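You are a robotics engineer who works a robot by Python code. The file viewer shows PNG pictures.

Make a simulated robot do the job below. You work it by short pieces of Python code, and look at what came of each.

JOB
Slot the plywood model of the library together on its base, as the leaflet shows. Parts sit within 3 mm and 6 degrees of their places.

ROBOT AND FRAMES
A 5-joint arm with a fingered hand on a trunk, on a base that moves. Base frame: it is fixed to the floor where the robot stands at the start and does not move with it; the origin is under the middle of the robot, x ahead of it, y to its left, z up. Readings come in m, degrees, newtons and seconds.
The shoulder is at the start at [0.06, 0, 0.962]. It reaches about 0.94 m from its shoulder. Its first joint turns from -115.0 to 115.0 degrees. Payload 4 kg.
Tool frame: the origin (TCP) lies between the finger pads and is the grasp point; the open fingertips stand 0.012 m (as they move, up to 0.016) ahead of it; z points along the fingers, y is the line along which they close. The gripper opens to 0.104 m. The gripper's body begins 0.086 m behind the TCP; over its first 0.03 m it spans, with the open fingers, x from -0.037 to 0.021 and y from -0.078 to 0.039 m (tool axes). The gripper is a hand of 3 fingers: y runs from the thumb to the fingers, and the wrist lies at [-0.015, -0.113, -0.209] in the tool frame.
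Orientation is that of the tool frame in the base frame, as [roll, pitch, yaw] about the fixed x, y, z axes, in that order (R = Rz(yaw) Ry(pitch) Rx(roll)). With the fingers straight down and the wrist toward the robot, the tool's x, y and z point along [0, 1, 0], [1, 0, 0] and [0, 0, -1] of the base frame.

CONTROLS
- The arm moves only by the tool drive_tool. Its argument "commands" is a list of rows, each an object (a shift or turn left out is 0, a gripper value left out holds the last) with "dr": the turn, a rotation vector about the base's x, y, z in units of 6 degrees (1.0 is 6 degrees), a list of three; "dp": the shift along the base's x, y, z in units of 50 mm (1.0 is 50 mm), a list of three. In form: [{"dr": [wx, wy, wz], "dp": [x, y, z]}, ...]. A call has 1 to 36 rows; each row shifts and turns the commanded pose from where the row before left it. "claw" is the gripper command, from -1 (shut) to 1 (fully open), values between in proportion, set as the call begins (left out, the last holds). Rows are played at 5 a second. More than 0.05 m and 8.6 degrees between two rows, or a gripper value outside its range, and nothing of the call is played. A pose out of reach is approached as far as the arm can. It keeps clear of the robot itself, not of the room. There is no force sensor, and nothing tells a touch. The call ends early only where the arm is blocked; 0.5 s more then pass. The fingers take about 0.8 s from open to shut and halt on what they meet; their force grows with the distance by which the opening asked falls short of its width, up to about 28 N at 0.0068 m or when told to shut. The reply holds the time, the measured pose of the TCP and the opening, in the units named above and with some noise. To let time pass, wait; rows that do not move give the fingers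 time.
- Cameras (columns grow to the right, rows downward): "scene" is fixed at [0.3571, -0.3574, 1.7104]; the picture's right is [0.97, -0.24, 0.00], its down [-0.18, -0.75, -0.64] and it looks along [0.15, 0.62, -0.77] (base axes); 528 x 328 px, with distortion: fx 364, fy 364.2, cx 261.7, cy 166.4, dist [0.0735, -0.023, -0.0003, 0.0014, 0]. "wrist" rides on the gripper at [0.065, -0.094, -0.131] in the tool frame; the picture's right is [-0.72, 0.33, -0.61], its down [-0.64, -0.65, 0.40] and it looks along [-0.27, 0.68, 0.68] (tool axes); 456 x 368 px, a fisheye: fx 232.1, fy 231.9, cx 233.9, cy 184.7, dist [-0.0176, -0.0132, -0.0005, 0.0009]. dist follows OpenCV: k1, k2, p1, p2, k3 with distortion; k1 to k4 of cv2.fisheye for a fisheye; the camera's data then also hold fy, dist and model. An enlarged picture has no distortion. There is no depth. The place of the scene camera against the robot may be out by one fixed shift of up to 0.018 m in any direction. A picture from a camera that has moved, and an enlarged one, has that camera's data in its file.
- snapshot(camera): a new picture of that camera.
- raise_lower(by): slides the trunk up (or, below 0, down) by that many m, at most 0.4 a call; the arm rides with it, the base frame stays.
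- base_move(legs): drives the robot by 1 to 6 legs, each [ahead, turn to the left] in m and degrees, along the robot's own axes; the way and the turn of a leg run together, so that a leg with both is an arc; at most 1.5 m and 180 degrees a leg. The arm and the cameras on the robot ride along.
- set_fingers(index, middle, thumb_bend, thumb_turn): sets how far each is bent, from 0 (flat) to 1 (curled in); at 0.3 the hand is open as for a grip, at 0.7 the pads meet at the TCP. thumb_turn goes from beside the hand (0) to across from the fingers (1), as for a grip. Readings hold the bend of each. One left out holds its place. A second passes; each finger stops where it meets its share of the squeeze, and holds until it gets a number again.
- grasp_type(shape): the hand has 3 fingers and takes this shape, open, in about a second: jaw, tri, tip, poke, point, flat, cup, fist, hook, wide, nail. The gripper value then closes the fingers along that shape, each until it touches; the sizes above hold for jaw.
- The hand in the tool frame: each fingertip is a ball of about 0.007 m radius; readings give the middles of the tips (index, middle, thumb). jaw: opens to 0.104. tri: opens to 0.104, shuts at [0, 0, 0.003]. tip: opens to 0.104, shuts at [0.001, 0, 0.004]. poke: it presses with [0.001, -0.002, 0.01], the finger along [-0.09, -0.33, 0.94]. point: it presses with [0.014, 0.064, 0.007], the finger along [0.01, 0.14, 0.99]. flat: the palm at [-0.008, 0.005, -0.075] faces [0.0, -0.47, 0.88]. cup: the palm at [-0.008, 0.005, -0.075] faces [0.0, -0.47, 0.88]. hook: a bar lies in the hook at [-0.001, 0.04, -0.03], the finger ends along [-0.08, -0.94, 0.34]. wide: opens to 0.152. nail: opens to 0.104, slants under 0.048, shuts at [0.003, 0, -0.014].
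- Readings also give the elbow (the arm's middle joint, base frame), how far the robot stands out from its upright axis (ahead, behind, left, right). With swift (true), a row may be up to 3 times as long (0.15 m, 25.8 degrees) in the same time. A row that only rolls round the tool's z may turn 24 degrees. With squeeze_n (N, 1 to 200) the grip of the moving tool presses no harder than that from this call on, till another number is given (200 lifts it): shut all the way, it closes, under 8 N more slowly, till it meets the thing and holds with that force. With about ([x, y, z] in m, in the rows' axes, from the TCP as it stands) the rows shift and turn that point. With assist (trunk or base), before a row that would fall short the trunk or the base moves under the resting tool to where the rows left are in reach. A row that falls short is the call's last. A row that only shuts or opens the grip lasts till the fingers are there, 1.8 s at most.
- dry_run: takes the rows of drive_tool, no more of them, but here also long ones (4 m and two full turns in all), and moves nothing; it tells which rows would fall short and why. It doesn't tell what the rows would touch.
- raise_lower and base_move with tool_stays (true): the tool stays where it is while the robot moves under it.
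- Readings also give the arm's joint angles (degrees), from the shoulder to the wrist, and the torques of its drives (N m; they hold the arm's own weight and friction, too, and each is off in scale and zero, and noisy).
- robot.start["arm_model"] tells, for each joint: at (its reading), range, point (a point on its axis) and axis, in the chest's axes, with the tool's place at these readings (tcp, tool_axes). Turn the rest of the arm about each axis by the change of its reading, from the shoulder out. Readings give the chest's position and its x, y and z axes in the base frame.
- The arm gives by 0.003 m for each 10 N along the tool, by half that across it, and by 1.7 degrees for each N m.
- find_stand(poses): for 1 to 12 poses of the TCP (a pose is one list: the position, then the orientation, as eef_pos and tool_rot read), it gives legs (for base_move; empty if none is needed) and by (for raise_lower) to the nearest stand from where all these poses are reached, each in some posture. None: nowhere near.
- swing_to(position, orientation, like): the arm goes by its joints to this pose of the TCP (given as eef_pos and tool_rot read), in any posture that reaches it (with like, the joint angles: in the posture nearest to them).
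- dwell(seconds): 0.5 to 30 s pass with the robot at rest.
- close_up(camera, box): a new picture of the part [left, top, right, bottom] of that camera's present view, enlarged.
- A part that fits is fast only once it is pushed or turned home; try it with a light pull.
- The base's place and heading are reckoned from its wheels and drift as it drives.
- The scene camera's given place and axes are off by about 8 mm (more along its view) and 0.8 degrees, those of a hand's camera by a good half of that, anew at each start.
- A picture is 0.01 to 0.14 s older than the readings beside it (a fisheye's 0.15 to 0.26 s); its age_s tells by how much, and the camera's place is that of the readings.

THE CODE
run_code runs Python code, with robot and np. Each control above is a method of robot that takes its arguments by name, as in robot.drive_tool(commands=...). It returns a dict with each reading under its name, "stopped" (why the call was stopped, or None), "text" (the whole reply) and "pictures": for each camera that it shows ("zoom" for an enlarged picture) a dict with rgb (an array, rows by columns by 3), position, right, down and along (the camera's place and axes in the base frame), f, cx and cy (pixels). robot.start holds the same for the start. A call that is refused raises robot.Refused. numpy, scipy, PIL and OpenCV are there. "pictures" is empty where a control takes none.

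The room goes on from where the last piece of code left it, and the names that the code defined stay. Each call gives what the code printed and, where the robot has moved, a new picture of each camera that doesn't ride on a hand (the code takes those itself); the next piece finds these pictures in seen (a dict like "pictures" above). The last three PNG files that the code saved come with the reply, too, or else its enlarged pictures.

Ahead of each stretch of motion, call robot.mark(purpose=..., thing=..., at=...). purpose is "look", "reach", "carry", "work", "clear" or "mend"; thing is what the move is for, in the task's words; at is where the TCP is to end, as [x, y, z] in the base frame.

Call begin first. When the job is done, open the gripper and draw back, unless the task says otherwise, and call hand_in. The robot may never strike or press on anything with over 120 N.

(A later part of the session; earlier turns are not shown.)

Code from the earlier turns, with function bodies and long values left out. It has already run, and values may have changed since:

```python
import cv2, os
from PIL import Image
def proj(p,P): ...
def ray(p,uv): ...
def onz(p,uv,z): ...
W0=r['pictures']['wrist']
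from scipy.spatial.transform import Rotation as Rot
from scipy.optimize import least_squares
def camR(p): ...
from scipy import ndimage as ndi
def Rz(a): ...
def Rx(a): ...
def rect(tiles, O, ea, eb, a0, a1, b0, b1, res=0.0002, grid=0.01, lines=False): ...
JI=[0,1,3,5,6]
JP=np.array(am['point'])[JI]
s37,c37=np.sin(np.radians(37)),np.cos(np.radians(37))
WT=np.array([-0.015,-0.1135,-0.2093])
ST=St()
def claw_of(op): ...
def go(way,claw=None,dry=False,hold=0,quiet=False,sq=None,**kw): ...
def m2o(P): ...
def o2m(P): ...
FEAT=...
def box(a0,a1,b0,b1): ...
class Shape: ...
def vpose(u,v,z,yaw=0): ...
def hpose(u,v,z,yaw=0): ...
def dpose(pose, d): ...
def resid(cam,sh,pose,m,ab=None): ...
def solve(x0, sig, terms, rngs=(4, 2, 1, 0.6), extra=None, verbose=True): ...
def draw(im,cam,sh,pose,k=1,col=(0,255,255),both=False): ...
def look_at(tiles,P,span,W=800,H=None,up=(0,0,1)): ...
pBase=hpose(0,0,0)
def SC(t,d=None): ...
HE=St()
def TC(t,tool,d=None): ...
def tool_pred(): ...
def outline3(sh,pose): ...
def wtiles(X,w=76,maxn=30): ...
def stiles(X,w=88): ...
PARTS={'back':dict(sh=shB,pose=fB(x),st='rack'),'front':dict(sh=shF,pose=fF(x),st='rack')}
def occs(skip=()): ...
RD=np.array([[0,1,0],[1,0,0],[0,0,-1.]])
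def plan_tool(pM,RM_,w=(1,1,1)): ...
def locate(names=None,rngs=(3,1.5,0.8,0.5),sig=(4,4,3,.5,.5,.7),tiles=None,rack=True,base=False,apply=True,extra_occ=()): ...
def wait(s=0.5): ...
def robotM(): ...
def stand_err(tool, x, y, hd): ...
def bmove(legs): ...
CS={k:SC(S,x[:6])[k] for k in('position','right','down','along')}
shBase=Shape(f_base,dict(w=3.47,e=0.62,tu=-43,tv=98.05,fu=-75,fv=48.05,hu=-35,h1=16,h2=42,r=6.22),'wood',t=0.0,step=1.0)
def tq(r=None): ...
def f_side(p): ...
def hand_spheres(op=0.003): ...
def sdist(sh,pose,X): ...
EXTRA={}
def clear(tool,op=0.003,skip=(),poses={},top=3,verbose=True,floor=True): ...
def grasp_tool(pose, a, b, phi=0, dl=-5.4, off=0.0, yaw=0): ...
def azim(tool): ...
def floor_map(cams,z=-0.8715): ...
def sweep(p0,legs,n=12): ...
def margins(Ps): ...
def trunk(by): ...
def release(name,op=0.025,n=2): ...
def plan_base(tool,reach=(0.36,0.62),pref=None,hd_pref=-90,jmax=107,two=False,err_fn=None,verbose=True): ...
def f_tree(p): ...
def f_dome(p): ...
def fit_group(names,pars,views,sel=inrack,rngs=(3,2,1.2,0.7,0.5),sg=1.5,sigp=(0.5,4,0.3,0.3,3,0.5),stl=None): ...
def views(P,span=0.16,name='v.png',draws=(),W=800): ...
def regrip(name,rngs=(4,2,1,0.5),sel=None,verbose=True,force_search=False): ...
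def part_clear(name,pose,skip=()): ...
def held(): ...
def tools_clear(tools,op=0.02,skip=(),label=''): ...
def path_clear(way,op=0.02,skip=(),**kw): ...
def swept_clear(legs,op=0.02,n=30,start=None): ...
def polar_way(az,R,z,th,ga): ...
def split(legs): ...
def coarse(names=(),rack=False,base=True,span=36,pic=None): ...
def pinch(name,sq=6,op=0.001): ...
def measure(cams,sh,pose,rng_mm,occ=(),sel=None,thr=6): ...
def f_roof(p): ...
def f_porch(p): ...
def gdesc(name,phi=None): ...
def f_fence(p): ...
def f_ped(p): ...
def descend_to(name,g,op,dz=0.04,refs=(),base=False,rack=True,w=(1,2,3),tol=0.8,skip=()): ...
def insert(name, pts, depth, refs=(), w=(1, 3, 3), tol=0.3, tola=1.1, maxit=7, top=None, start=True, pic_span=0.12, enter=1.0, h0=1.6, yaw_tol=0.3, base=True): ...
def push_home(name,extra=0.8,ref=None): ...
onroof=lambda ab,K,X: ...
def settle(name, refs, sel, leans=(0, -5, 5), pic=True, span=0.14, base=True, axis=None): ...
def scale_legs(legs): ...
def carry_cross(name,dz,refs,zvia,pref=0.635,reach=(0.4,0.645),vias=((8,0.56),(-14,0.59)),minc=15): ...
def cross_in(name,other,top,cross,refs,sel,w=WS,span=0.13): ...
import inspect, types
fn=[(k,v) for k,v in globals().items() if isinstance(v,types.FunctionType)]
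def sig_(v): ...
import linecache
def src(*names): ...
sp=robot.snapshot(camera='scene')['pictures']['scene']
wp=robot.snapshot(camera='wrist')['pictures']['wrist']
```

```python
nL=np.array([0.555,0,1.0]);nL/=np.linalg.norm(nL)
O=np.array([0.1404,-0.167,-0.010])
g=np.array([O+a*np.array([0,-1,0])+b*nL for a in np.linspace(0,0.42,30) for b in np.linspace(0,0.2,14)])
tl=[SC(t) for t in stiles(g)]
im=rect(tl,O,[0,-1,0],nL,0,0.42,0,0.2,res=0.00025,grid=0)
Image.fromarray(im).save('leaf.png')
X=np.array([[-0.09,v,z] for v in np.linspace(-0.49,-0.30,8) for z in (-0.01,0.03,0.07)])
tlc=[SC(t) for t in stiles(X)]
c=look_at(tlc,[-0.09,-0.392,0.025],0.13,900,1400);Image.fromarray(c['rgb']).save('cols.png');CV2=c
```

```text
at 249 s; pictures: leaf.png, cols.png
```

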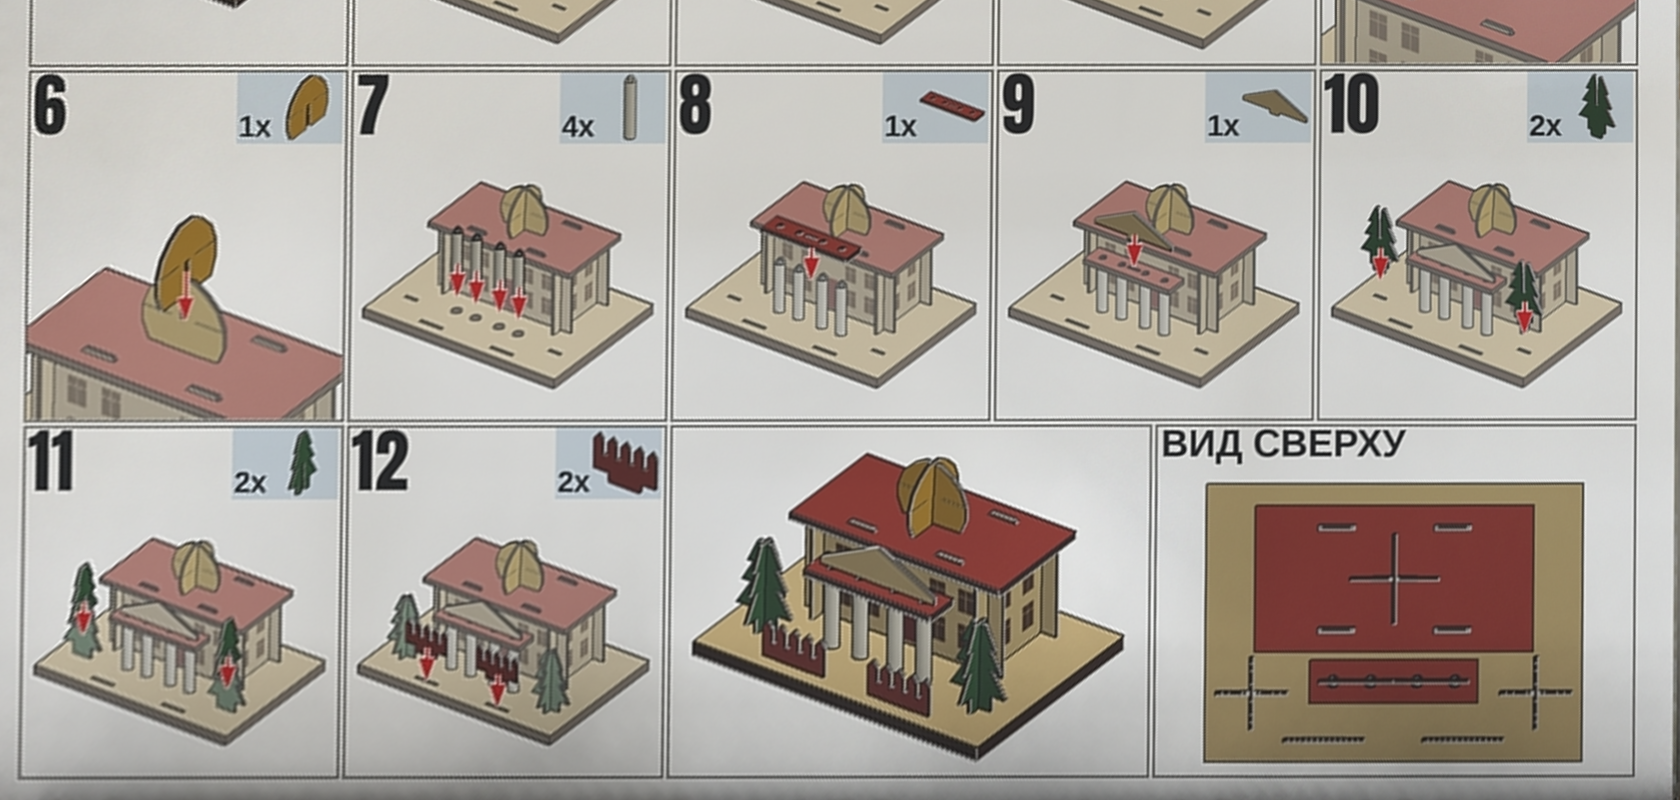

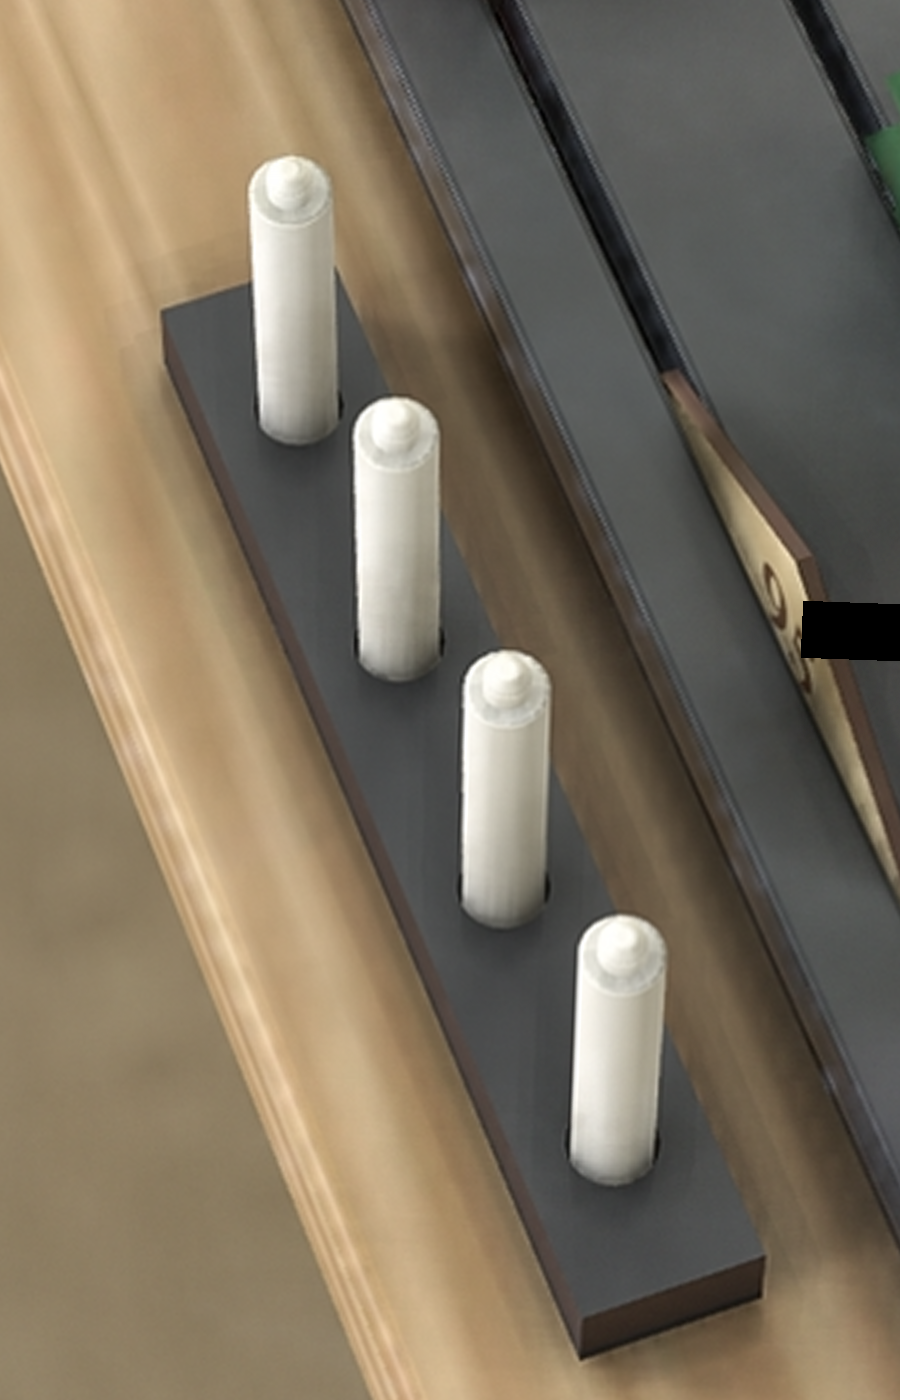

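```python
for top,bot in [((583,1315),(582,1360)),((765,1257),(765,1298)),((161,311),(165,360))]:
    B=np.ravel(onz(CV2,bot,-0.012));d=ray(CV2,top)[0];C=CV2['position'];s=np.linalg.norm(B[:2]-C[:2])/np.linalg.norm(d[:2]);print((B*1000).round(1),((C+s*d)*1000).round(1))
class Cyl:
    # local y is the axis, origin at the foot. ab: (angle from the camera's direction, radius, height, outward slope)
    def __init__(s,par): s.par=dict(par);s.mat='white';s.t=12.;s.build()
    def pts(s,p,K=False):
        o=[];k=[]
        for sg in(1,-1):
            for f in np.linspace(0.03,0.98,44):o.append((sg*90,p['r'],f*p['L'],0));k.append(0)
        for a in np.r_[100:150:7.]:
            for sg in(1,-1):o.append((sg*a,p['r'],p['L'],1));k.append(1)
        for a in np.r_[-70:71:7.]:o.append((a,p['r'],0,-1));k.append(2)
        return (np.array(o,float),np.array(k)) if K else np.array(o,float)
    def build(s): s.ab,s.K=s.pts(s.par,True)
    def geom(s,pose,C,ab=None):
        ab=s.ab if ab is None else ab
        ax=pose[0][:,1];d=C-pose[1];d=d-ax*(d@ax);D=np.linalg.norm(d);e1=d/D;e2=np.cross(ax,e1)
        an=np.radians(ab[:,0]);sil=ab[:,3]==0;an=np.where(sil,np.sign(an)*np.arccos(ab[:,1]/1000/D),an)
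        rad=np.cos(an)[:,None]*e1+np.sin(an)[:,None]*e2;X=pose[1]+rad*ab[:,1:2]/1000+ax*ab[:,2:3]/1000
        Tn=np.where(sil[:,None],ax,np.cross(ax,rad));return X,rad+ax*ab[:,3:4],Tn
    def blocks(s,pose,C,X):
        ax=pose[0][:,1];d=X-C;o=C-pose[1];out=np.zeros(len(X),bool)
        for r,h0,h1 in((s.par['r']+0.8,-0.8,s.par['L']+0.8),(s.par['rp']+0.8,0,s.par['L']+s.par['hp']+0.8)):
            r/=1000;dp=d-np.outer(d@ax,ax);op=o-ax*(o@ax);A=(dp*dp).sum(1);B=dp@op;Cc=op@op-r*r;di=B*B-A*Cc;q=np.sqrt(np.maximum(di,0))
            t0,t1=(-B-q)/A,np.minimum((-B+q)/A,1.0);ha,hb=(o@ax+t0*(d@ax))*1000,(o@ax+t1*(d@ax))*1000
            out|=(di>0)&(t0<1)&(t1>0)&(np.maximum(ha,hb)>h0)&(np.minimum(ha,hb)<h1)
        return out
def measure_c(cams,sh,pose,rng_mm,occ=(),sel=None,thr=6):
    C=cams[0]['position'];X,Nn,Tn=sh.geom(pose,C)
    vis=np.ones(len(X),bool) if sel is None else sel(sh.ab,sh.K,X).copy()
    for s2,p2 in occ: vis&=~s2.blocks(p2,C,X)
    best=np.full(len(X),-1);bs=np.zeros(len(X))
    for k,c in enumerate(cams):
        uv=proj(c,X);H,W=c['rgb'].shape[:2]
        m=np.minimum(np.minimum(uv[:,0],W-1-uv[:,0]),np.minimum(uv[:,1],H-1-uv[:,1]))
        sc=np.where((m>6)&((X-C)@c['along']>0.02),c['f']*np.minimum(m,40)/40,0)
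        best[sc>bs]=k;bs=np.maximum(bs,sc)
    out=[]
    for k,c in enumerate(cams):
        ii=np.nonzero(vis&(best==k))[0]
        if not len(ii):continue
        F=(c['rgb'].astype(np.float32)@FEAT[sh.mat].astype(np.float32))
        uv=proj(c,X[ii]);tv=proj(c,X[ii]+Tn[ii]*1e-3)-uv;nv=proj(c,X[ii]+Nn[ii]*1e-3)-uv
        tl=np.linalg.norm(tv,axis=1);tv/=tl[:,None];n=np.c_[tv[:,1],-tv[:,0]];n*=np.sign((n*nv).sum(1))[:,None]
        ppm=c['f']/((X[ii]-C)@c['along'])/1000;rg=max(1.6,rng_mm*np.median(ppm))
        ts=np.arange(-rg-3,rg+3.01,0.25);pr=0
        for o in(-0.4,0,0.4):
            P=uv[:,None,:]+n[:,None,:]*ts[None,:,None]+(tv*tl[:,None]*o)[:,None,:]
            pr=pr+ndi.map_coordinates(F,[P[...,1],P[...,0]],order=1,mode='nearest')/3
        g=-ndi.gaussian_filter1d(pr,3.2,axis=1,order=1)*4
        pk=(g[:,1:-1]>=g[:,:-2])&(g[:,1:-1]>g[:,2:])&(np.abs(ts[1:-1])<=rg)
        sc=np.where(pk,g[:,1:-1]*np.exp(-0.5*(ts[1:-1]/rg)**2*2),0);j=sc.argmax(1)+1;a=np.arange(len(ii))
        g0,g1,g2=g[a,j-1],g[a,j],g[a,j+1];d=ts[j]+0.25*0.5*(g0-g2)/np.minimum(g0-2*g1+g2,-1e-9)
        ok=(sc.max(1)>0)&(g1>thr)
        out.append(np.c_[ii,np.ones(len(ii)),np.full(len(ii),k),uv+n*d[:,None],n,ppm,g1][ok])
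    return np.vstack(out) if out else np.zeros((0,9))
if '_plate' not in globals(): _plate=dict(measure=measure,resid=resid,draw=draw,outline3=outline3,sdist=sdist)
def measure(cams,sh,*a,**k): return (measure_c if isinstance(sh,Cyl) else _plate['measure'])(cams,sh,*a,**k)
def resid(cam,sh,pose,m,ab=None):
    if not isinstance(sh,Cyl):return _plate['resid'](cam,sh,pose,m,ab)
    X=sh.geom(pose,cam['position'],(sh.ab if ab is None else ab)[m['i']])[0];c=(X-cam['position'])@camR(cam)
    return ((c[:,:2]/c[:,2:]*cam.get('fs',1)-m['xy'])*m['n']).sum(1)*m['f']
def outline3(sh,pose):
    if not isinstance(sh,Cyl):return _plate['outline3'](sh,pose)
    an=np.radians(np.arange(len(sh.ab))*137.5);return pose[1]+np.c_[np.cos(an)*0.01,sh.ab[:,2]*(1+sh.par['hp']/sh.par['L']),np.sin(an)*0.01]/1000@pose[0].T
def draw(im,cam,sh,pose,k=1,col=(0,255,255),both=False):
    if not isinstance(sh,Cyl):return _plate['draw'](im,cam,sh,pose,k,col,both)
    p=sh.par;A=np.arange(0,361,10.);cs=[np.array([(sg*90,p['r'],h,0) for h in(0,p['L'])],float) for sg in(1,-1)]+[np.c_[A,0*A+r,0*A+h,0*A+1] for r,h in((p['r'],0),(p['r'],p['L']),(1.5,p['L']+p['hp']))]
    for ab in cs:
        uv=(proj(cam,sh.geom(pose,cam['position'],ab)[0])+0.5)*k-0.5;cv2.polylines(im,[np.round(uv*16).astype(np.int32)],False,col,1,cv2.LINE_AA,4)
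    return im
def sdist(sh,pose,X):
    if not isinstance(sh,Cyl):return _plate['sdist'](sh,pose,X)
    x=(X-pose[1])@pose[0]*1000;rr=np.hypot(x[:,0],x[:,2]);p=sh.par;o=[]
    for r,h in((p['r'],p['L']),(p['rp'],p['L']+p['hp'])):
        a=rr-r;b=np.maximum(x[:,1]-h,-x[:,1]);o.append(np.where((a<0)&(b<0),np.maximum(a,b),np.hypot(np.maximum(a,0),np.maximum(b,0))))
    return np.minimum(*o)
for hole,shd in [((299,407),(290,188)),((400,643),(396,431)),((505,889),(506,686)),((613,1146),(622,952))]:
    B=np.ravel(onz(CV2,hole,0.002));d=ray(CV2,shd)[0];C=CV2['position'];s=np.linalg.norm(B[:2]-C[:2])/np.linalg.norm(d[:2]);print((B*1000).round(1),((C+s*d)*1000).round(1))
```

```text
[-102.8 -480.4  -12. ] [-102.9 -480.4    3.8]
[ -74.7 -480.6  -12. ] [ -75.2 -480.3    2. ]
[-103.1 -300.1  -12. ] [-103.2 -300.1    2.1]
[ -89.2 -323.8    2. ] [ -89.3 -323.8   61.6]
[ -89.1 -368.1    2. ] [ -89.2 -368.1   62.1]
[ -89.  -412.4    2. ] [ -89.3 -412.3   62.2]
[ -89.2 -456.6    2. ] [ -89.3 -456.5   62.8]
at 249 s; pictures: none, as the robot has not moved
```

```python
shCol=Cyl(dict(r=6.0,L=70,rp=3.5,hp=6))
for i,v in enumerate((-323.8,-368.1,-412.4,-456.6)):
    EXTRA.pop('col%d'%i,None)
    PARTS['col%d'%i]=dict(sh=shCol,pose=vpose(-89.1,v,-8),st='rack',goal=vpose(-35,(-42,-16,16,42)[i],-8),ref=(0,0,0))
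inhold=lambda ab,K,X:(X[:,2]>0.008)
def f_hold(p): return box(-14,14,-90,90),[],[]
shHold=Shape(f_hold,{},'gray',t=14.);pHold=hpose(-89,-390.2,-5)
im=CV2['rgb'].copy()
for i in range(4):
    n='col%d'%i;p0=PARTS[n]['pose'];top=p0[1]+[0,0,0.010]
    pp=lambda x:(lambda R:(R@p0[0],top+x[:3]/1000+R@(p0[1]-top)))(Rot.from_rotvec(np.radians([x[3],x[4],0])).as_matrix())
    T=dict(name=n,tiles=tlc,cam=lambda x,t:t,sh=shCol,pose=pp,sel=inhold,occ=occs([n]))
    x,sd=solve(np.zeros(5),[1,0.3,2,2,2],[T],rngs=(2,1,0.5));print(x.round(2),sd.round(2));PARTS[n]['pose']=pp(x);draw(im,CV2,shCol,pp(x),col=(255,0,0))
Image.fromarray(im).save('cols.png')
def htool(P,A,z=3.2,x=-2.0): 
    R=Rz(A-90)@Rx(90)@RD;return (R,np.asarray(P,float)/1000-R@np.array([x,0,z])/1000)
def ik(tool,x,y,hd,zs):
    # planar solution for a robot pose in M, shoulder height zs in M
    R,p=tool;a=R@[0,s37,c37];sh=np.r_[np.array([x,y])+0.06*np.array([np.cos(np.radians(hd)),np.sin(np.radians(hd))]),zs]
    w=p+R@WT;j6=w-a*np.linalg.norm(JP[4]-JP[3]);e=j6-sh;rr=np.hypot(e[0],e[1]);d=np.hypot(rr,e[2])
    L1=np.linalg.norm(JP[2]-JP[1]);L2=np.linalg.norm(JP[3]-JP[2]);bend=np.degrees(np.arccos(np.clip((d*d-L1*L1-L2*L2)/2/L1/L2,-1,1)))
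    up_=np.degrees(np.arctan2(rr,e[2])-np.arctan2(L2*np.sin(np.radians(bend)),L1+L2*np.cos(np.radians(bend))))
    J2=up_-6.25;J4=bend+12.3;th=np.degrees(np.arccos(a[2]));J1=-((np.degrees(np.arctan2(e[1],e[0]))-hd+180)%360-180)
    return np.round([J1,J2,J4,th-J2-J4,d],3)
def hsolve(P,x,y,hd,**k):
    A=least_squares(lambda A:stand_err(htool(P,A[0],**k),x,y,hd)[0],[20.]).x[0];return A,htool(P,A,**k)
print('now',ik(tool_pred(),*robotM(),o2m(ST.sh)[2]),[ST.r['joint angles'][i] for i in JI],o2m(ST.sh))
for st in[(-0.60,0.04,-90),(-0.62,0.0,-85),(-0.58,0.10,-85),(-0.6,-0.08,-80)]:
    print(st)
    for P in[(-89,-456,50),(-89,-324,50),(-35,42,50),(-35,-42,50)]:
        A,T=hsolve(P,*st);print('  ',P,round(A,1),ik(T,*st,0.2),ik(T,*st,0.09))
```

```text
col0:84/0.15
[-0.1  -0.02 -0.18  0.6  -0.33] [0.16 0.3  1.65 1.09 0.39]
col1:86/0.12
[-0.17 -0.02  0.04  0.48 -0.15] [0.16 0.3  1.68 1.02 0.4 ]
col2:86/0.07
[-0.21  0.    0.01  0.16 -0.02] [0.16 0.29 1.72 0.95 0.4 ]
col3:84/0.06
[-0.18  0.01 -0.04 -0.05 -0.03] [0.17 0.29 1.75 0.87 0.41]
now [-35.701  28.698  80.258  22.098   0.579] [-35.8, 40.2, 69.8, 20.3, 42.8] [-0.4309  0.6454  0.1954]
(-0.6, 0.04, -90)
   (-89, -456, 50) -6.7 [-46.351  50.858 122.889 -83.747   0.398] [-46.351  31.693 128.997 -70.689   0.366]
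   (-89, -324, 50) 2.7 [-55.664  49.21  136.172 -95.383   0.329] [-55.664  26.082 143.216 -79.298   0.29 ]
   (-35, 42, 50) 39.5 [-92.521  49.351 140.33  -99.68    0.306] [-92.521  24.493 147.834 -82.327   0.264]
   (-35, -42, 50) 31.0 [ -84.008   49.394  140.788 -100.182    0.304] [-84.008  24.325 148.351 -82.676   0.262]
(-0.62, 0.0, -85)
   (-89, -456, 50) -3.2 [-44.757  50.382 125.306 -85.688   0.385] [-44.757  30.632 131.538 -72.17    0.353]
   (-89, -324, 50) 6.7 [-54.695  49.206 137.166 -96.372   0.323] [-54.695  25.692 144.31  -80.002   0.284]
   (-35, 42, 50) 43.3 [-91.343  49.206 137.134 -96.34    0.323] [-91.343  25.705 144.275 -79.979   0.284]
   (-35, -42, 50) 35.1 [-83.088  49.237 138.504 -97.74    0.316] [-83.088  25.176 145.792 -80.969   0.276]
(-0.58, 0.1, -85)
   (-89, -456, 50) -11.7 [-36.316  51.826 118.67  -80.496   0.418] [-36.316  33.571 124.599 -68.17    0.389]
   (-89, -324, 50) -3.4 [-44.623  49.283 134.115 -93.398   0.34 ] [-44.623  26.908 140.966 -77.874   0.303]
   (-35, 42, 50) 33.2 [ -81.248   50.024  144.657 -104.68     0.282] [-81.248  22.997 152.775 -85.771   0.236]
   (-35, -42, 50) 24.4 [ -72.441   49.826  143.735 -103.561    0.287] [-72.441  23.298 151.709 -85.006   0.243]
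(-0.6, -0.08, -80)
   (-89, -456, 50) 1.1 [-44.063  49.206 136.516 -95.723   0.327] [-44.063  25.947 143.594 -79.54    0.288]
   (-89, -324, 50) 12.7 [ -55.735   50.248  145.553 -105.801    0.277] [-55.735  22.715 153.819 -86.534   0.23 ]
   (-35, 42, 50) 51.4 [-94.439  49.22  137.971 -97.191   0.319] [-94.439  25.38  145.201 -80.581   0.279]
   (-35, -42, 50) 43.1 [ -86.154   49.433  141.16  -100.593    0.302] [-86.154  24.191 148.771 -82.961   0.259]
at 249 s; pictures: cols.png
```

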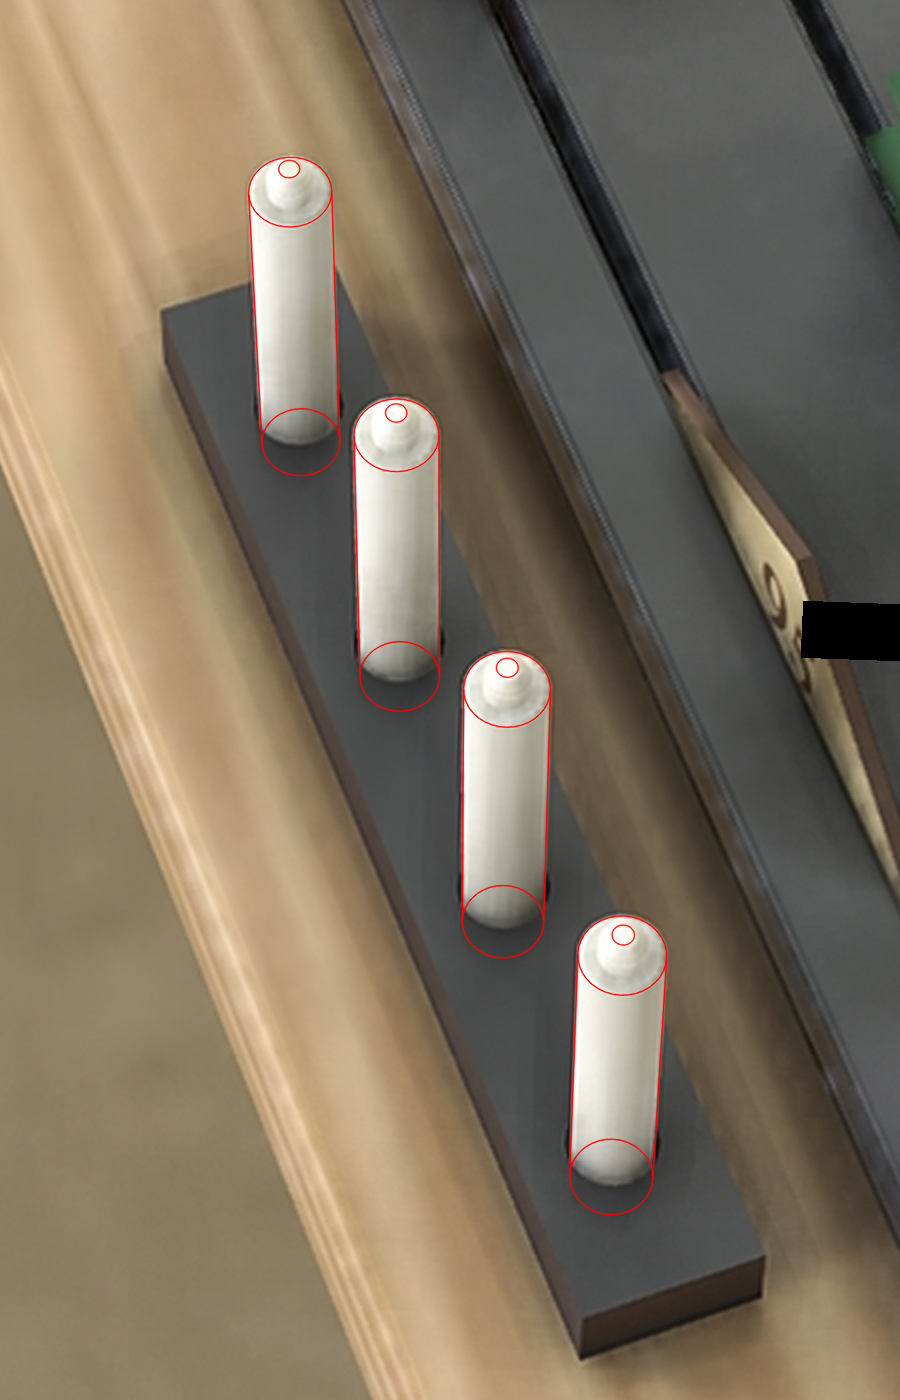

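```python
def ik(tool,x,y,hd,zs):
    R,p=tool;a=R@[0,s37,c37];sh=np.r_[np.array([x,y])+0.06*np.array([np.cos(np.radians(hd)),np.sin(np.radians(hd))]),zs]
    e=p+R@WT-sh;rr=np.hypot(e[0],e[1]);d=np.hypot(rr,e[2])
    L1=np.linalg.norm(JP[2]-JP[1]);L2=np.linalg.norm(JP[3]-JP[2]);bend=np.degrees(np.arccos(np.clip((d*d-L1*L1-L2*L2)/2/L1/L2,-1,1)))
    up_=np.degrees(np.arctan2(rr,e[2])-np.arctan2(L2*np.sin(np.radians(bend)),L1+L2*np.cos(np.radians(bend))))
    J2=up_-6.25;J4=bend+12.3;th=np.degrees(np.arctan2(a[:2]@e[:2]/rr,a[2]))%360;J1=-((np.degrees(np.arctan2(e[1],e[0]))-hd+180)%360-180)
    return np.round([J1,J2,J4,th-J2-J4,d],3)
print('now',ik(tool_pred(),*robotM(),o2m(ST.sh)[2]),[ST.r['joint angles'][i] for i in JI])
def legs_to(x,y,hd,n=2,verbose=True):
    p0=robotM();best=None;m0=[m[0] for m in margins(np.array([p0]))];hg=lambda v:np.maximum(v,0)
    def F(z):
        legs=[(z[2*i],z[2*i+1]*100) for i in range(n)];Ps=sweep(p0,legs);dl,dt,db=margins(Ps)
        return np.r_[(Ps[-1,:2]-[x,y])*600,(Ps[-1,2]-hd)/1.5,hg(min(0.04,m0[0])-dl)*200,hg(min(0.04,m0[1])-dt)*300,hg(-db)*200,[t/40 for L,t in legs],[L*1.0 for L,t in legs]]
    L0=(x-p0[0])*np.cos(np.radians(p0[2]))+(y-p0[1])*np.sin(np.radians(p0[2]))
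    for t in(-0.3,0,0.3):
        s=least_squares(F,sum([[L0/n,t*(-1)**i] for i in range(n)],[]))
        if best is None or s.cost<best.cost:best=s
    legs=[(best.x[2*i],best.x[2*i+1]*100) for i in range(n)];Ps=sweep(p0,legs)
    if verbose:print('legs',np.round(legs,3).tolist(),'to',Ps[-1].round(3),'margins',[round(float(m.min()),3) for m in margins(Ps)])
    return legs
for st in[(-0.575,0.05,-88),(-0.56,0.06,-90)]:
    print(st)
    for P in[(-89,-456,48),(-89,-324,48),(-140,-324,55),(-35,42,48),(-35,-42,48),(-90,-100,65)]:
        A,T=hsolve(P,*st);print('  ',P,round(A,1),ik(T,*st,0.195))
st=(-0.575,0.05,-88);legs=legs_to(*st);swept_clear(legs,0.016)
for i,v in enumerate((42,16,-16,-42)):
    PARTS['col%d'%i]['goal']=vpose(-35,v,-8)
for i,v in enumerate((42,16,-16,-42)):
    A,T=hsolve((-35,v,46),*st);ps={'col%d'%j:PARTS['col%d'%j]['goal'] for j in range(i)}
    for op in(0.012,0.02):print(v,op,end='');clear(T,op,poses=ps)
```

```text
now [-35.682  40.453  68.554  22.047   0.616] [-35.8, 40.2, 69.8, 20.3, 42.8]
(-0.575, 0.05, -88)
   (-89, -456, 48) -8.9 [-42.088  53.135 112.348 -75.483   0.449]
   (-89, -324, 48) 0.3 [-51.319  49.481 127.607 -87.087   0.374]
   (-140, -324, 55) -3.0 [-48.052  47.271 135.4   -92.671   0.333]
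   (-35, 42, 48) 38.6 [-89.577  48.725 133.859 -92.584   0.341]
   (-35, -42, 48) 29.6 [-80.638  48.707 134.117 -92.824   0.34 ]
   (-90, -100, 65) 22.1 [-73.101  45.086 143.335 -98.422   0.29 ]
(-0.56, 0.06, -90)
   (-89, -456, 48) -10.3 [-42.671  52.984 112.857 -75.841   0.446]
   (-89, -324, 48) -1.3 [-51.743  49.336 128.518 -87.854   0.369]
   (-140, -324, 55) -4.7 [-48.328  47.224 136.124 -93.348   0.329]
   (-35, 42, 48) 37.5 [-90.53   48.611 136.124 -94.735   0.329]
   (-35, -42, 48) 28.4 [-81.381  48.611 136.124 -94.735   0.329]
   (-90, -100, 65) 20.5 [ -73.554   45.225  145.008 -100.233    0.28 ]
legs [[0.486, -16.166], [0.189, 24.049]] to [ -0.575   0.05  -88.05 ] margins [0.451, 0.075, 0.085]
   drive hand clearance (58.9, [-31.0, -21.0, 183.0]) part None largest u -31
42 0.012  clearance [(0.0, 'floor', 'wrist1'), (19.3, 'front', 'middle0'), (20.8, 'roof', 'index0')]
42 0.02  clearance [(0.0, 'floor', 'wrist1'), (16.8, 'front', 'middle0'), (19.8, 'roof', 'index0')]
16 0.012  clearance [(0.0, 'floor', 'wrist1'), (4.1, 'col0', 'thumb0'), (19.7, 'front', 'middle0')]
16 0.02  clearance [(0.0, 'floor', 'wrist1'), (2.6, 'col0', 'thumb0'), (17.3, 'front', 'middle0')]
-16 0.012  clearance [(0.0, 'floor', 'wrist1'), (9.0, 'col1', 'thumb0'), (20.1, 'front', 'middle0')]
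-16 0.02  clearance [(0.0, 'floor', 'wrist1'), (6.7, 'col1', 'thumb0'), (18.0, 'front', 'middle0')]
-42 0.012  clearance [(0.0, 'floor', 'wrist1'), (2.9, 'col2', 'thumb0'), (14.2, 'sideR', 'index0')]
-42 0.02  clearance [(0.0, 'floor', 'wrist1'), (0.9, 'col2', 'thumb0'), (11.9, 'sideR', 'middle0')]
at 249 s; pictures: none, as the robot has not moved
```

```python
def clear(tool,op=0.003,skip=(),poses={},top=3,verbose=True,floor=True):
    Sp,nm=hand_spheres(op);X=tool[1]+Sp[:,:3]/1000@tool[0].T;res=[]
    def add(n,d):d=d-Sp[:,3];i=d.argmin();res.append((round(float(d[i]),1),n,nm[i]))
    for n,p in PARTS.items():
        if n in skip or (p['st']=='held' and n not in poses):continue
        add(n,sdist(p['sh'],poses.get(n,p['pose']),X))
    if floor:
        def bx(lo,hi):
            q=np.maximum(np.array(lo)-X*1000,X*1000-np.array(hi));return np.linalg.norm(np.maximum(q,0),axis=1)+np.minimum(q.max(1),0)
        add('table',bx((-131,-637,-60),(400,1600,-12)));add('rack',bx((-62,-615,-12),(127,-165,5.9)));add('base',bx((-100,-140,-12),(110,140,0)));add('holder',bx((-103,-481,-12),(-75,-300,2)))
        add('tray',bx((-120,235,-12),(260,600,22)))
        inl=(X[:,1]<-0.15)&(X[:,1]>-0.60)&(X[:,2]<0.27);add('leaflet',np.where(inl,(140.4+(X[:,2]*1000+10)*0.555-X[:,0]*1000)*0.874,999))
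    res.sort()
    if verbose:print('  clearance',res[:top])
    return res[0][0]
st=(-0.605,-0.02,-85)
for P in[(-89,-456,48),(-89,-324,48),(-135,-324,55),(-35,42,48),(-35,-42,48),(-85,-100,65),(-89,-200,65)]:
    A,T=hsolve(P,*st);print('  ',P,round(A,1),ik(T,*st,0.195))
for i,v in enumerate((42,16,-16,-42)):
    A,T=hsolve((-35,v,46),*st);ps={'col%d'%j:PARTS['col%d'%j]['goal'] for j in range(i)}
    for op in(0.012,0.02):print(v,op,end='');clear(T,op,poses=ps)
A,T=hsolve((-89,-324,46),*st);clear(T,0.026,skip=['col0'],top=5)
legs=legs_to(*st);swept_clear(legs,0.016)
```

```text
(-89, -456, 48) -2.7 [-45.261  51.812 117.015 -78.827   0.426]
   (-89, -324, 48) 7.7 [-55.678  49.195 129.48  -88.675   0.364]
   (-135, -324, 55) 5.2 [-53.216  47.18  137.016 -94.197   0.324]
   (-35, 42, 48) 45.5 [-93.481  49.506 127.454 -86.959   0.374]
   (-35, -42, 48) 37.0 [-85.063  49.192 129.502 -88.694   0.364]
   (-85, -100, 65) 30.6 [-78.615  45.047 139.493 -94.54    0.311]
   (-89, -200, 65) 19.7 [-67.693  45.126 137.919 -93.045   0.319]
42 0.012  clearance [(10.5, 'base', 'palmB0'), (18.4, 'front', 'middle0'), (20.1, 'roof', 'index0')]
42 0.02  clearance [(10.5, 'base', 'palmB0'), (15.6, 'front', 'middle0'), (19.2, 'roof', 'index0')]
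16 0.012  clearance [(5.5, 'col0', 'thumb0'), (10.5, 'base', 'palmB0'), (18.7, 'front', 'middle0')]
16 0.02  clearance [(4.6, 'col0', 'thumb0'), (10.5, 'base', 'palmB0'), (16.0, 'front', 'middle0')]
-16 0.012  clearance [(10.4, 'col1', 'thumb0'), (10.7, 'base', 'palmB0'), (18.4, 'sideR', 'index1')]
-16 0.02  clearance [(8.6, 'col1', 'thumb0'), (10.7, 'base', 'palmB0'), (16.5, 'front', 'middle0')]
-42 0.012  clearance [(4.3, 'col2', 'thumb0'), (10.7, 'base', 'palmB0'), (11.2, 'sideR', 'index0')]
-42 0.02  clearance [(2.9, 'col2', 'thumb0'), (9.0, 'sideR', 'index0'), (10.7, 'base', 'palmB0')]
  clearance [(5.4, 'col1', 'middle0'), (24.8, 'holder', 'middle1'), (32.2, 'rack', 'middle0'), (34.5, 'table', 'middle2'), (41.5, 'col2', 'middle1')]
legs [[0.593, -18.323], [0.158, 29.2]] to [ -0.605  -0.02  -85.055] margins [0.416, 0.076, 0.054]
   drive hand clearance (60.2, [-32.0, -25.0, 183.0]) part None largest u -32
at 249 s; pictures: none, as the robot has not moved
```

```python
robot.mark(purpose='reach',thing='column',at=[float(a) for a in m2o([-0.089,-0.324,0.046])])
bmove(scale_legs(legs))
wp=robot.snapshot(camera='wrist')['pictures']['wrist'];Image.fromarray(wp['rgb']).resize((912,736),Image.LANCZOS).save('w.png')
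print(tool_pred()[1],robotM())
```

```text
base planned [ -0.6064  -0.0258 -85.0552] reckoned [ -0.6042  -0.0066 -85.6813]
t 254.5 p [ 0.4611 -0.1956  1.055 ] dp(mm) [ 1.29  2.89 -3.99] dR [-0.15  0.09  0.16] open 0.016 J [-35.8, 40.3, 69.7, 20.4, 42.7] tq [-0.06, -22.59, -8.8, -0.8, -0.14] chest [-0.1219, 0.368, 1.0717]
[-0.0827 -0.629   0.183 ] (np.float64(-0.6042108488504443), np.float64(-0.006603021988079396), np.float64(-85.68128589287511))
at 254 s; pictures: scene, w.png
```

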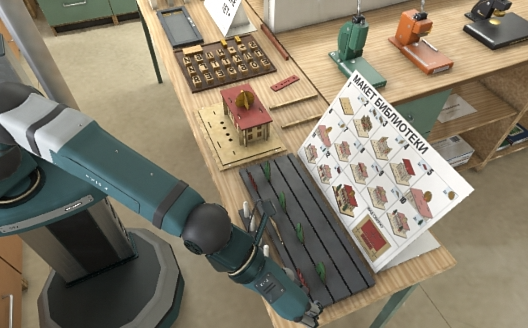

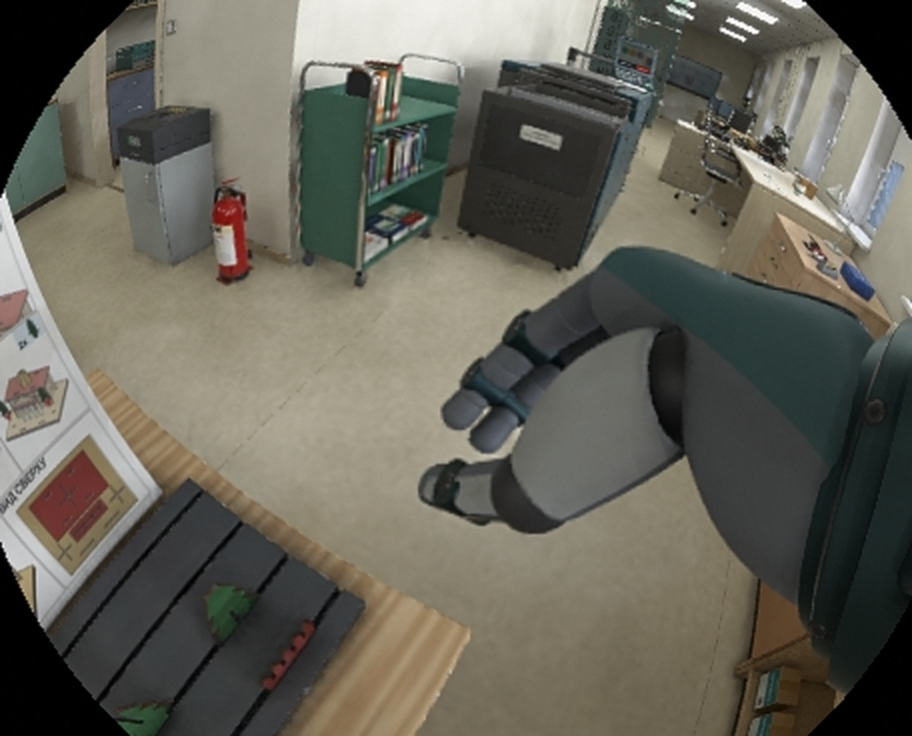

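```python
def hway(P,back=0,dz=0,**k):
    A,T=hsolve(P,*robotM(),**k);T=(T[0],T[1]-T[0][:,2]*back/1000+[0,0,dz/1000]);A,T=hsolve((T[1]+T[0]@np.array([k.get('x',-2),0,k.get('z',3.2)])/1000)*1000,*robotM(),**k)
    return plan_tool(T[1],T[0])[0]
w1=hway((-89,-324,46),back=50,dz=8);print(w1)
w0=hway((-150,-400,130))
way=[w0,w1]
if path_clear(way,0.022,polar=True,blend=0.05)>25:
    go(way,polar=True,blend=0.05,v=0.04,w=6.5,claw=claw_of(0.022));wait()
    wp=robot.snapshot(camera='wrist')['pictures']['wrist'];im=cv2.resize(wp['rgb'],(1368,1104),interpolation=cv2.INTER_CUBIC);c=TC(wp,tool_pred())
    for n,p in PARTS.items():
        if p['st']=='rack':draw(im,c,p['sh'],p['pose'],k=3)
    Image.fromarray(im).save('w.png')
```

```text
(array([0.3707, 0.0932, 0.932 ]), np.float64(89.44581888671956), np.float64(89.86084128711623))
   arm path hand clearance (37.7, [-144.0, -348.0, 76.0]) part None largest u -83
t 257.9 p [0.3715 0.0939 0.9308] dp(mm) [ 0.76  0.75 -1.24] dR [-0.45 -0.29  0.15] open 0.021 J [-52.1, 48.6, 135.4, -94.9, 89.6] tq [-0.58, -18.02, -1.86, -0.93, -0.18] chest [-0.122, 0.3681, 1.0717]
at 258 s; pictures: scene, w.png
```

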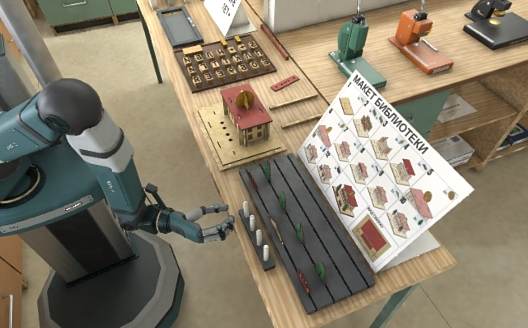

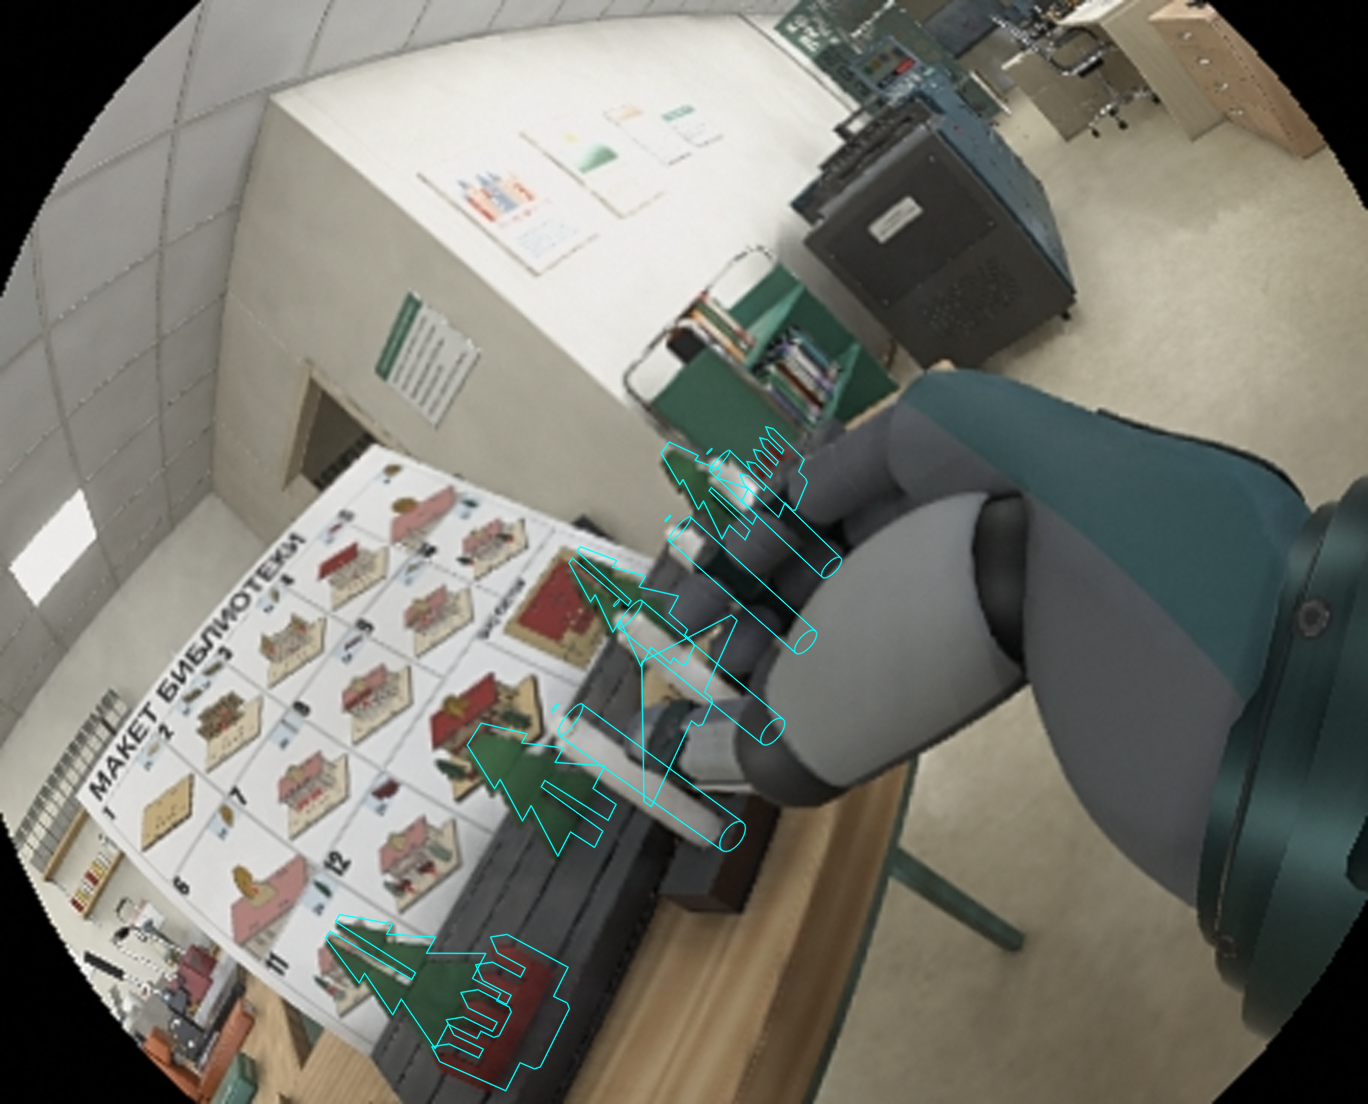

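```python
class HandOcc:
    def __init__(s,op,pad=1.5):
        Sp,nm=hand_spheres(op);k=[not n.startswith(('cam','wrist')) for n in nm];s.Sp=Sp[k];s.pad=pad
    def blocks(s,tool,C,X):
        c=tool[1]+s.Sp[:,:3]/1000@tool[0].T-C;d=X-C;L=np.linalg.norm(d,axis=1);d=d/L[:,None];t=d@c.T
        return ((((c*c).sum(1)[None]-t*t)<((s.Sp[:,3]+s.pad)/1000)**2)&(t<L[:,None])&(t>0)).any(1)
def hocc(tool=None): return [(HandOcc(max(0.003,ST.r['opening'])),tool or tool_pred())]
refsT=['treeA1','treeB1','treeA2','treeB2']
tool=locate(refsT+['col0','col1','col2','col3'],rngs=(6,4,2.5,1.3,0.7),sig=(6,6,3,.5,.5,1),rack=False,extra_occ=hocc())
def wview(P,span,draws=(),name='w.png',W=1000,H=800,tool=None,raw=False):
    P=np.asarray(P,float)/1000;span/=1000;tool=tool or tool_pred();c=TC(W0,tool);a=P-c['position'];a/=np.linalg.norm(a);r=np.cross(a,[0,0,1]);r/=np.linalg.norm(r);u=np.cross(r,a)
    X=np.array([P+r*x*span/2+u*y*span/2*H/W for x in np.linspace(-1,1,15) for y in np.linspace(-1,1,13)])
    tl=[TC(t,tool) for t in wtiles(X,w=76,maxn=24)];c=look_at(tl,P,span,W,H);im=c['rgb'].copy()
    for n in draws:draw(im,c,*((shBase,pBase) if n=='base' else (PARTS[n]['sh'],PARTS[n]['pose'])),col=(255,0,255) if n=='base' else (0,255,255))
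    if name:Image.fromarray(np.hstack([c['rgb'],im]) if raw else im).save(name)
    return c
c=wview((-89,-330,35),150,draws=refsT+['col0','col1','col2','col3'],raw=True)
P=PARTS['fence1'];tl=[TC(t,tool) for t in wtiles(outline3(P['sh'],dpose(P['pose'],[0,0,0,0,0,0])))]
Image.fromarray(rect(tl,[-0.0362,-0.235,0],[0,-1,0],[0,0,1],-0.04,0.04,-0.005,0.045,res=0.0001)).save('f.png');print(P['sh'].par,P['pose'])
```

```text
treeA1:192/0.28 treeB1:180/0.20 treeA2:192/0.32 treeB2:136/0.22 col0:59/0.82 col1:42/0.60 col2:27/0.33 col3:39/0.11
tool moved vs prediction [-0.99 -3.55  2.57 -0.55 -0.18  0.09] sd [0.05 0.04 0.06 0.02 0.03 0.01] 
 tool in M [-142.87 -333.39   58.57] rot [ 70.54 -67.2  -66.34]
{'W': 56, 'pw': 8, 'H': 32, 'hs': 27, 'hg': 15, 'tw': 15, 'c2': 1.75, 'bt': 8} (array([[0., 0., 1.],
       [1., 0., 0.],
       [0., 1., 0.]]), array([-0.0347, -0.235 ,  0.    ]))
at 258 s; pictures: w.png, f.png
```

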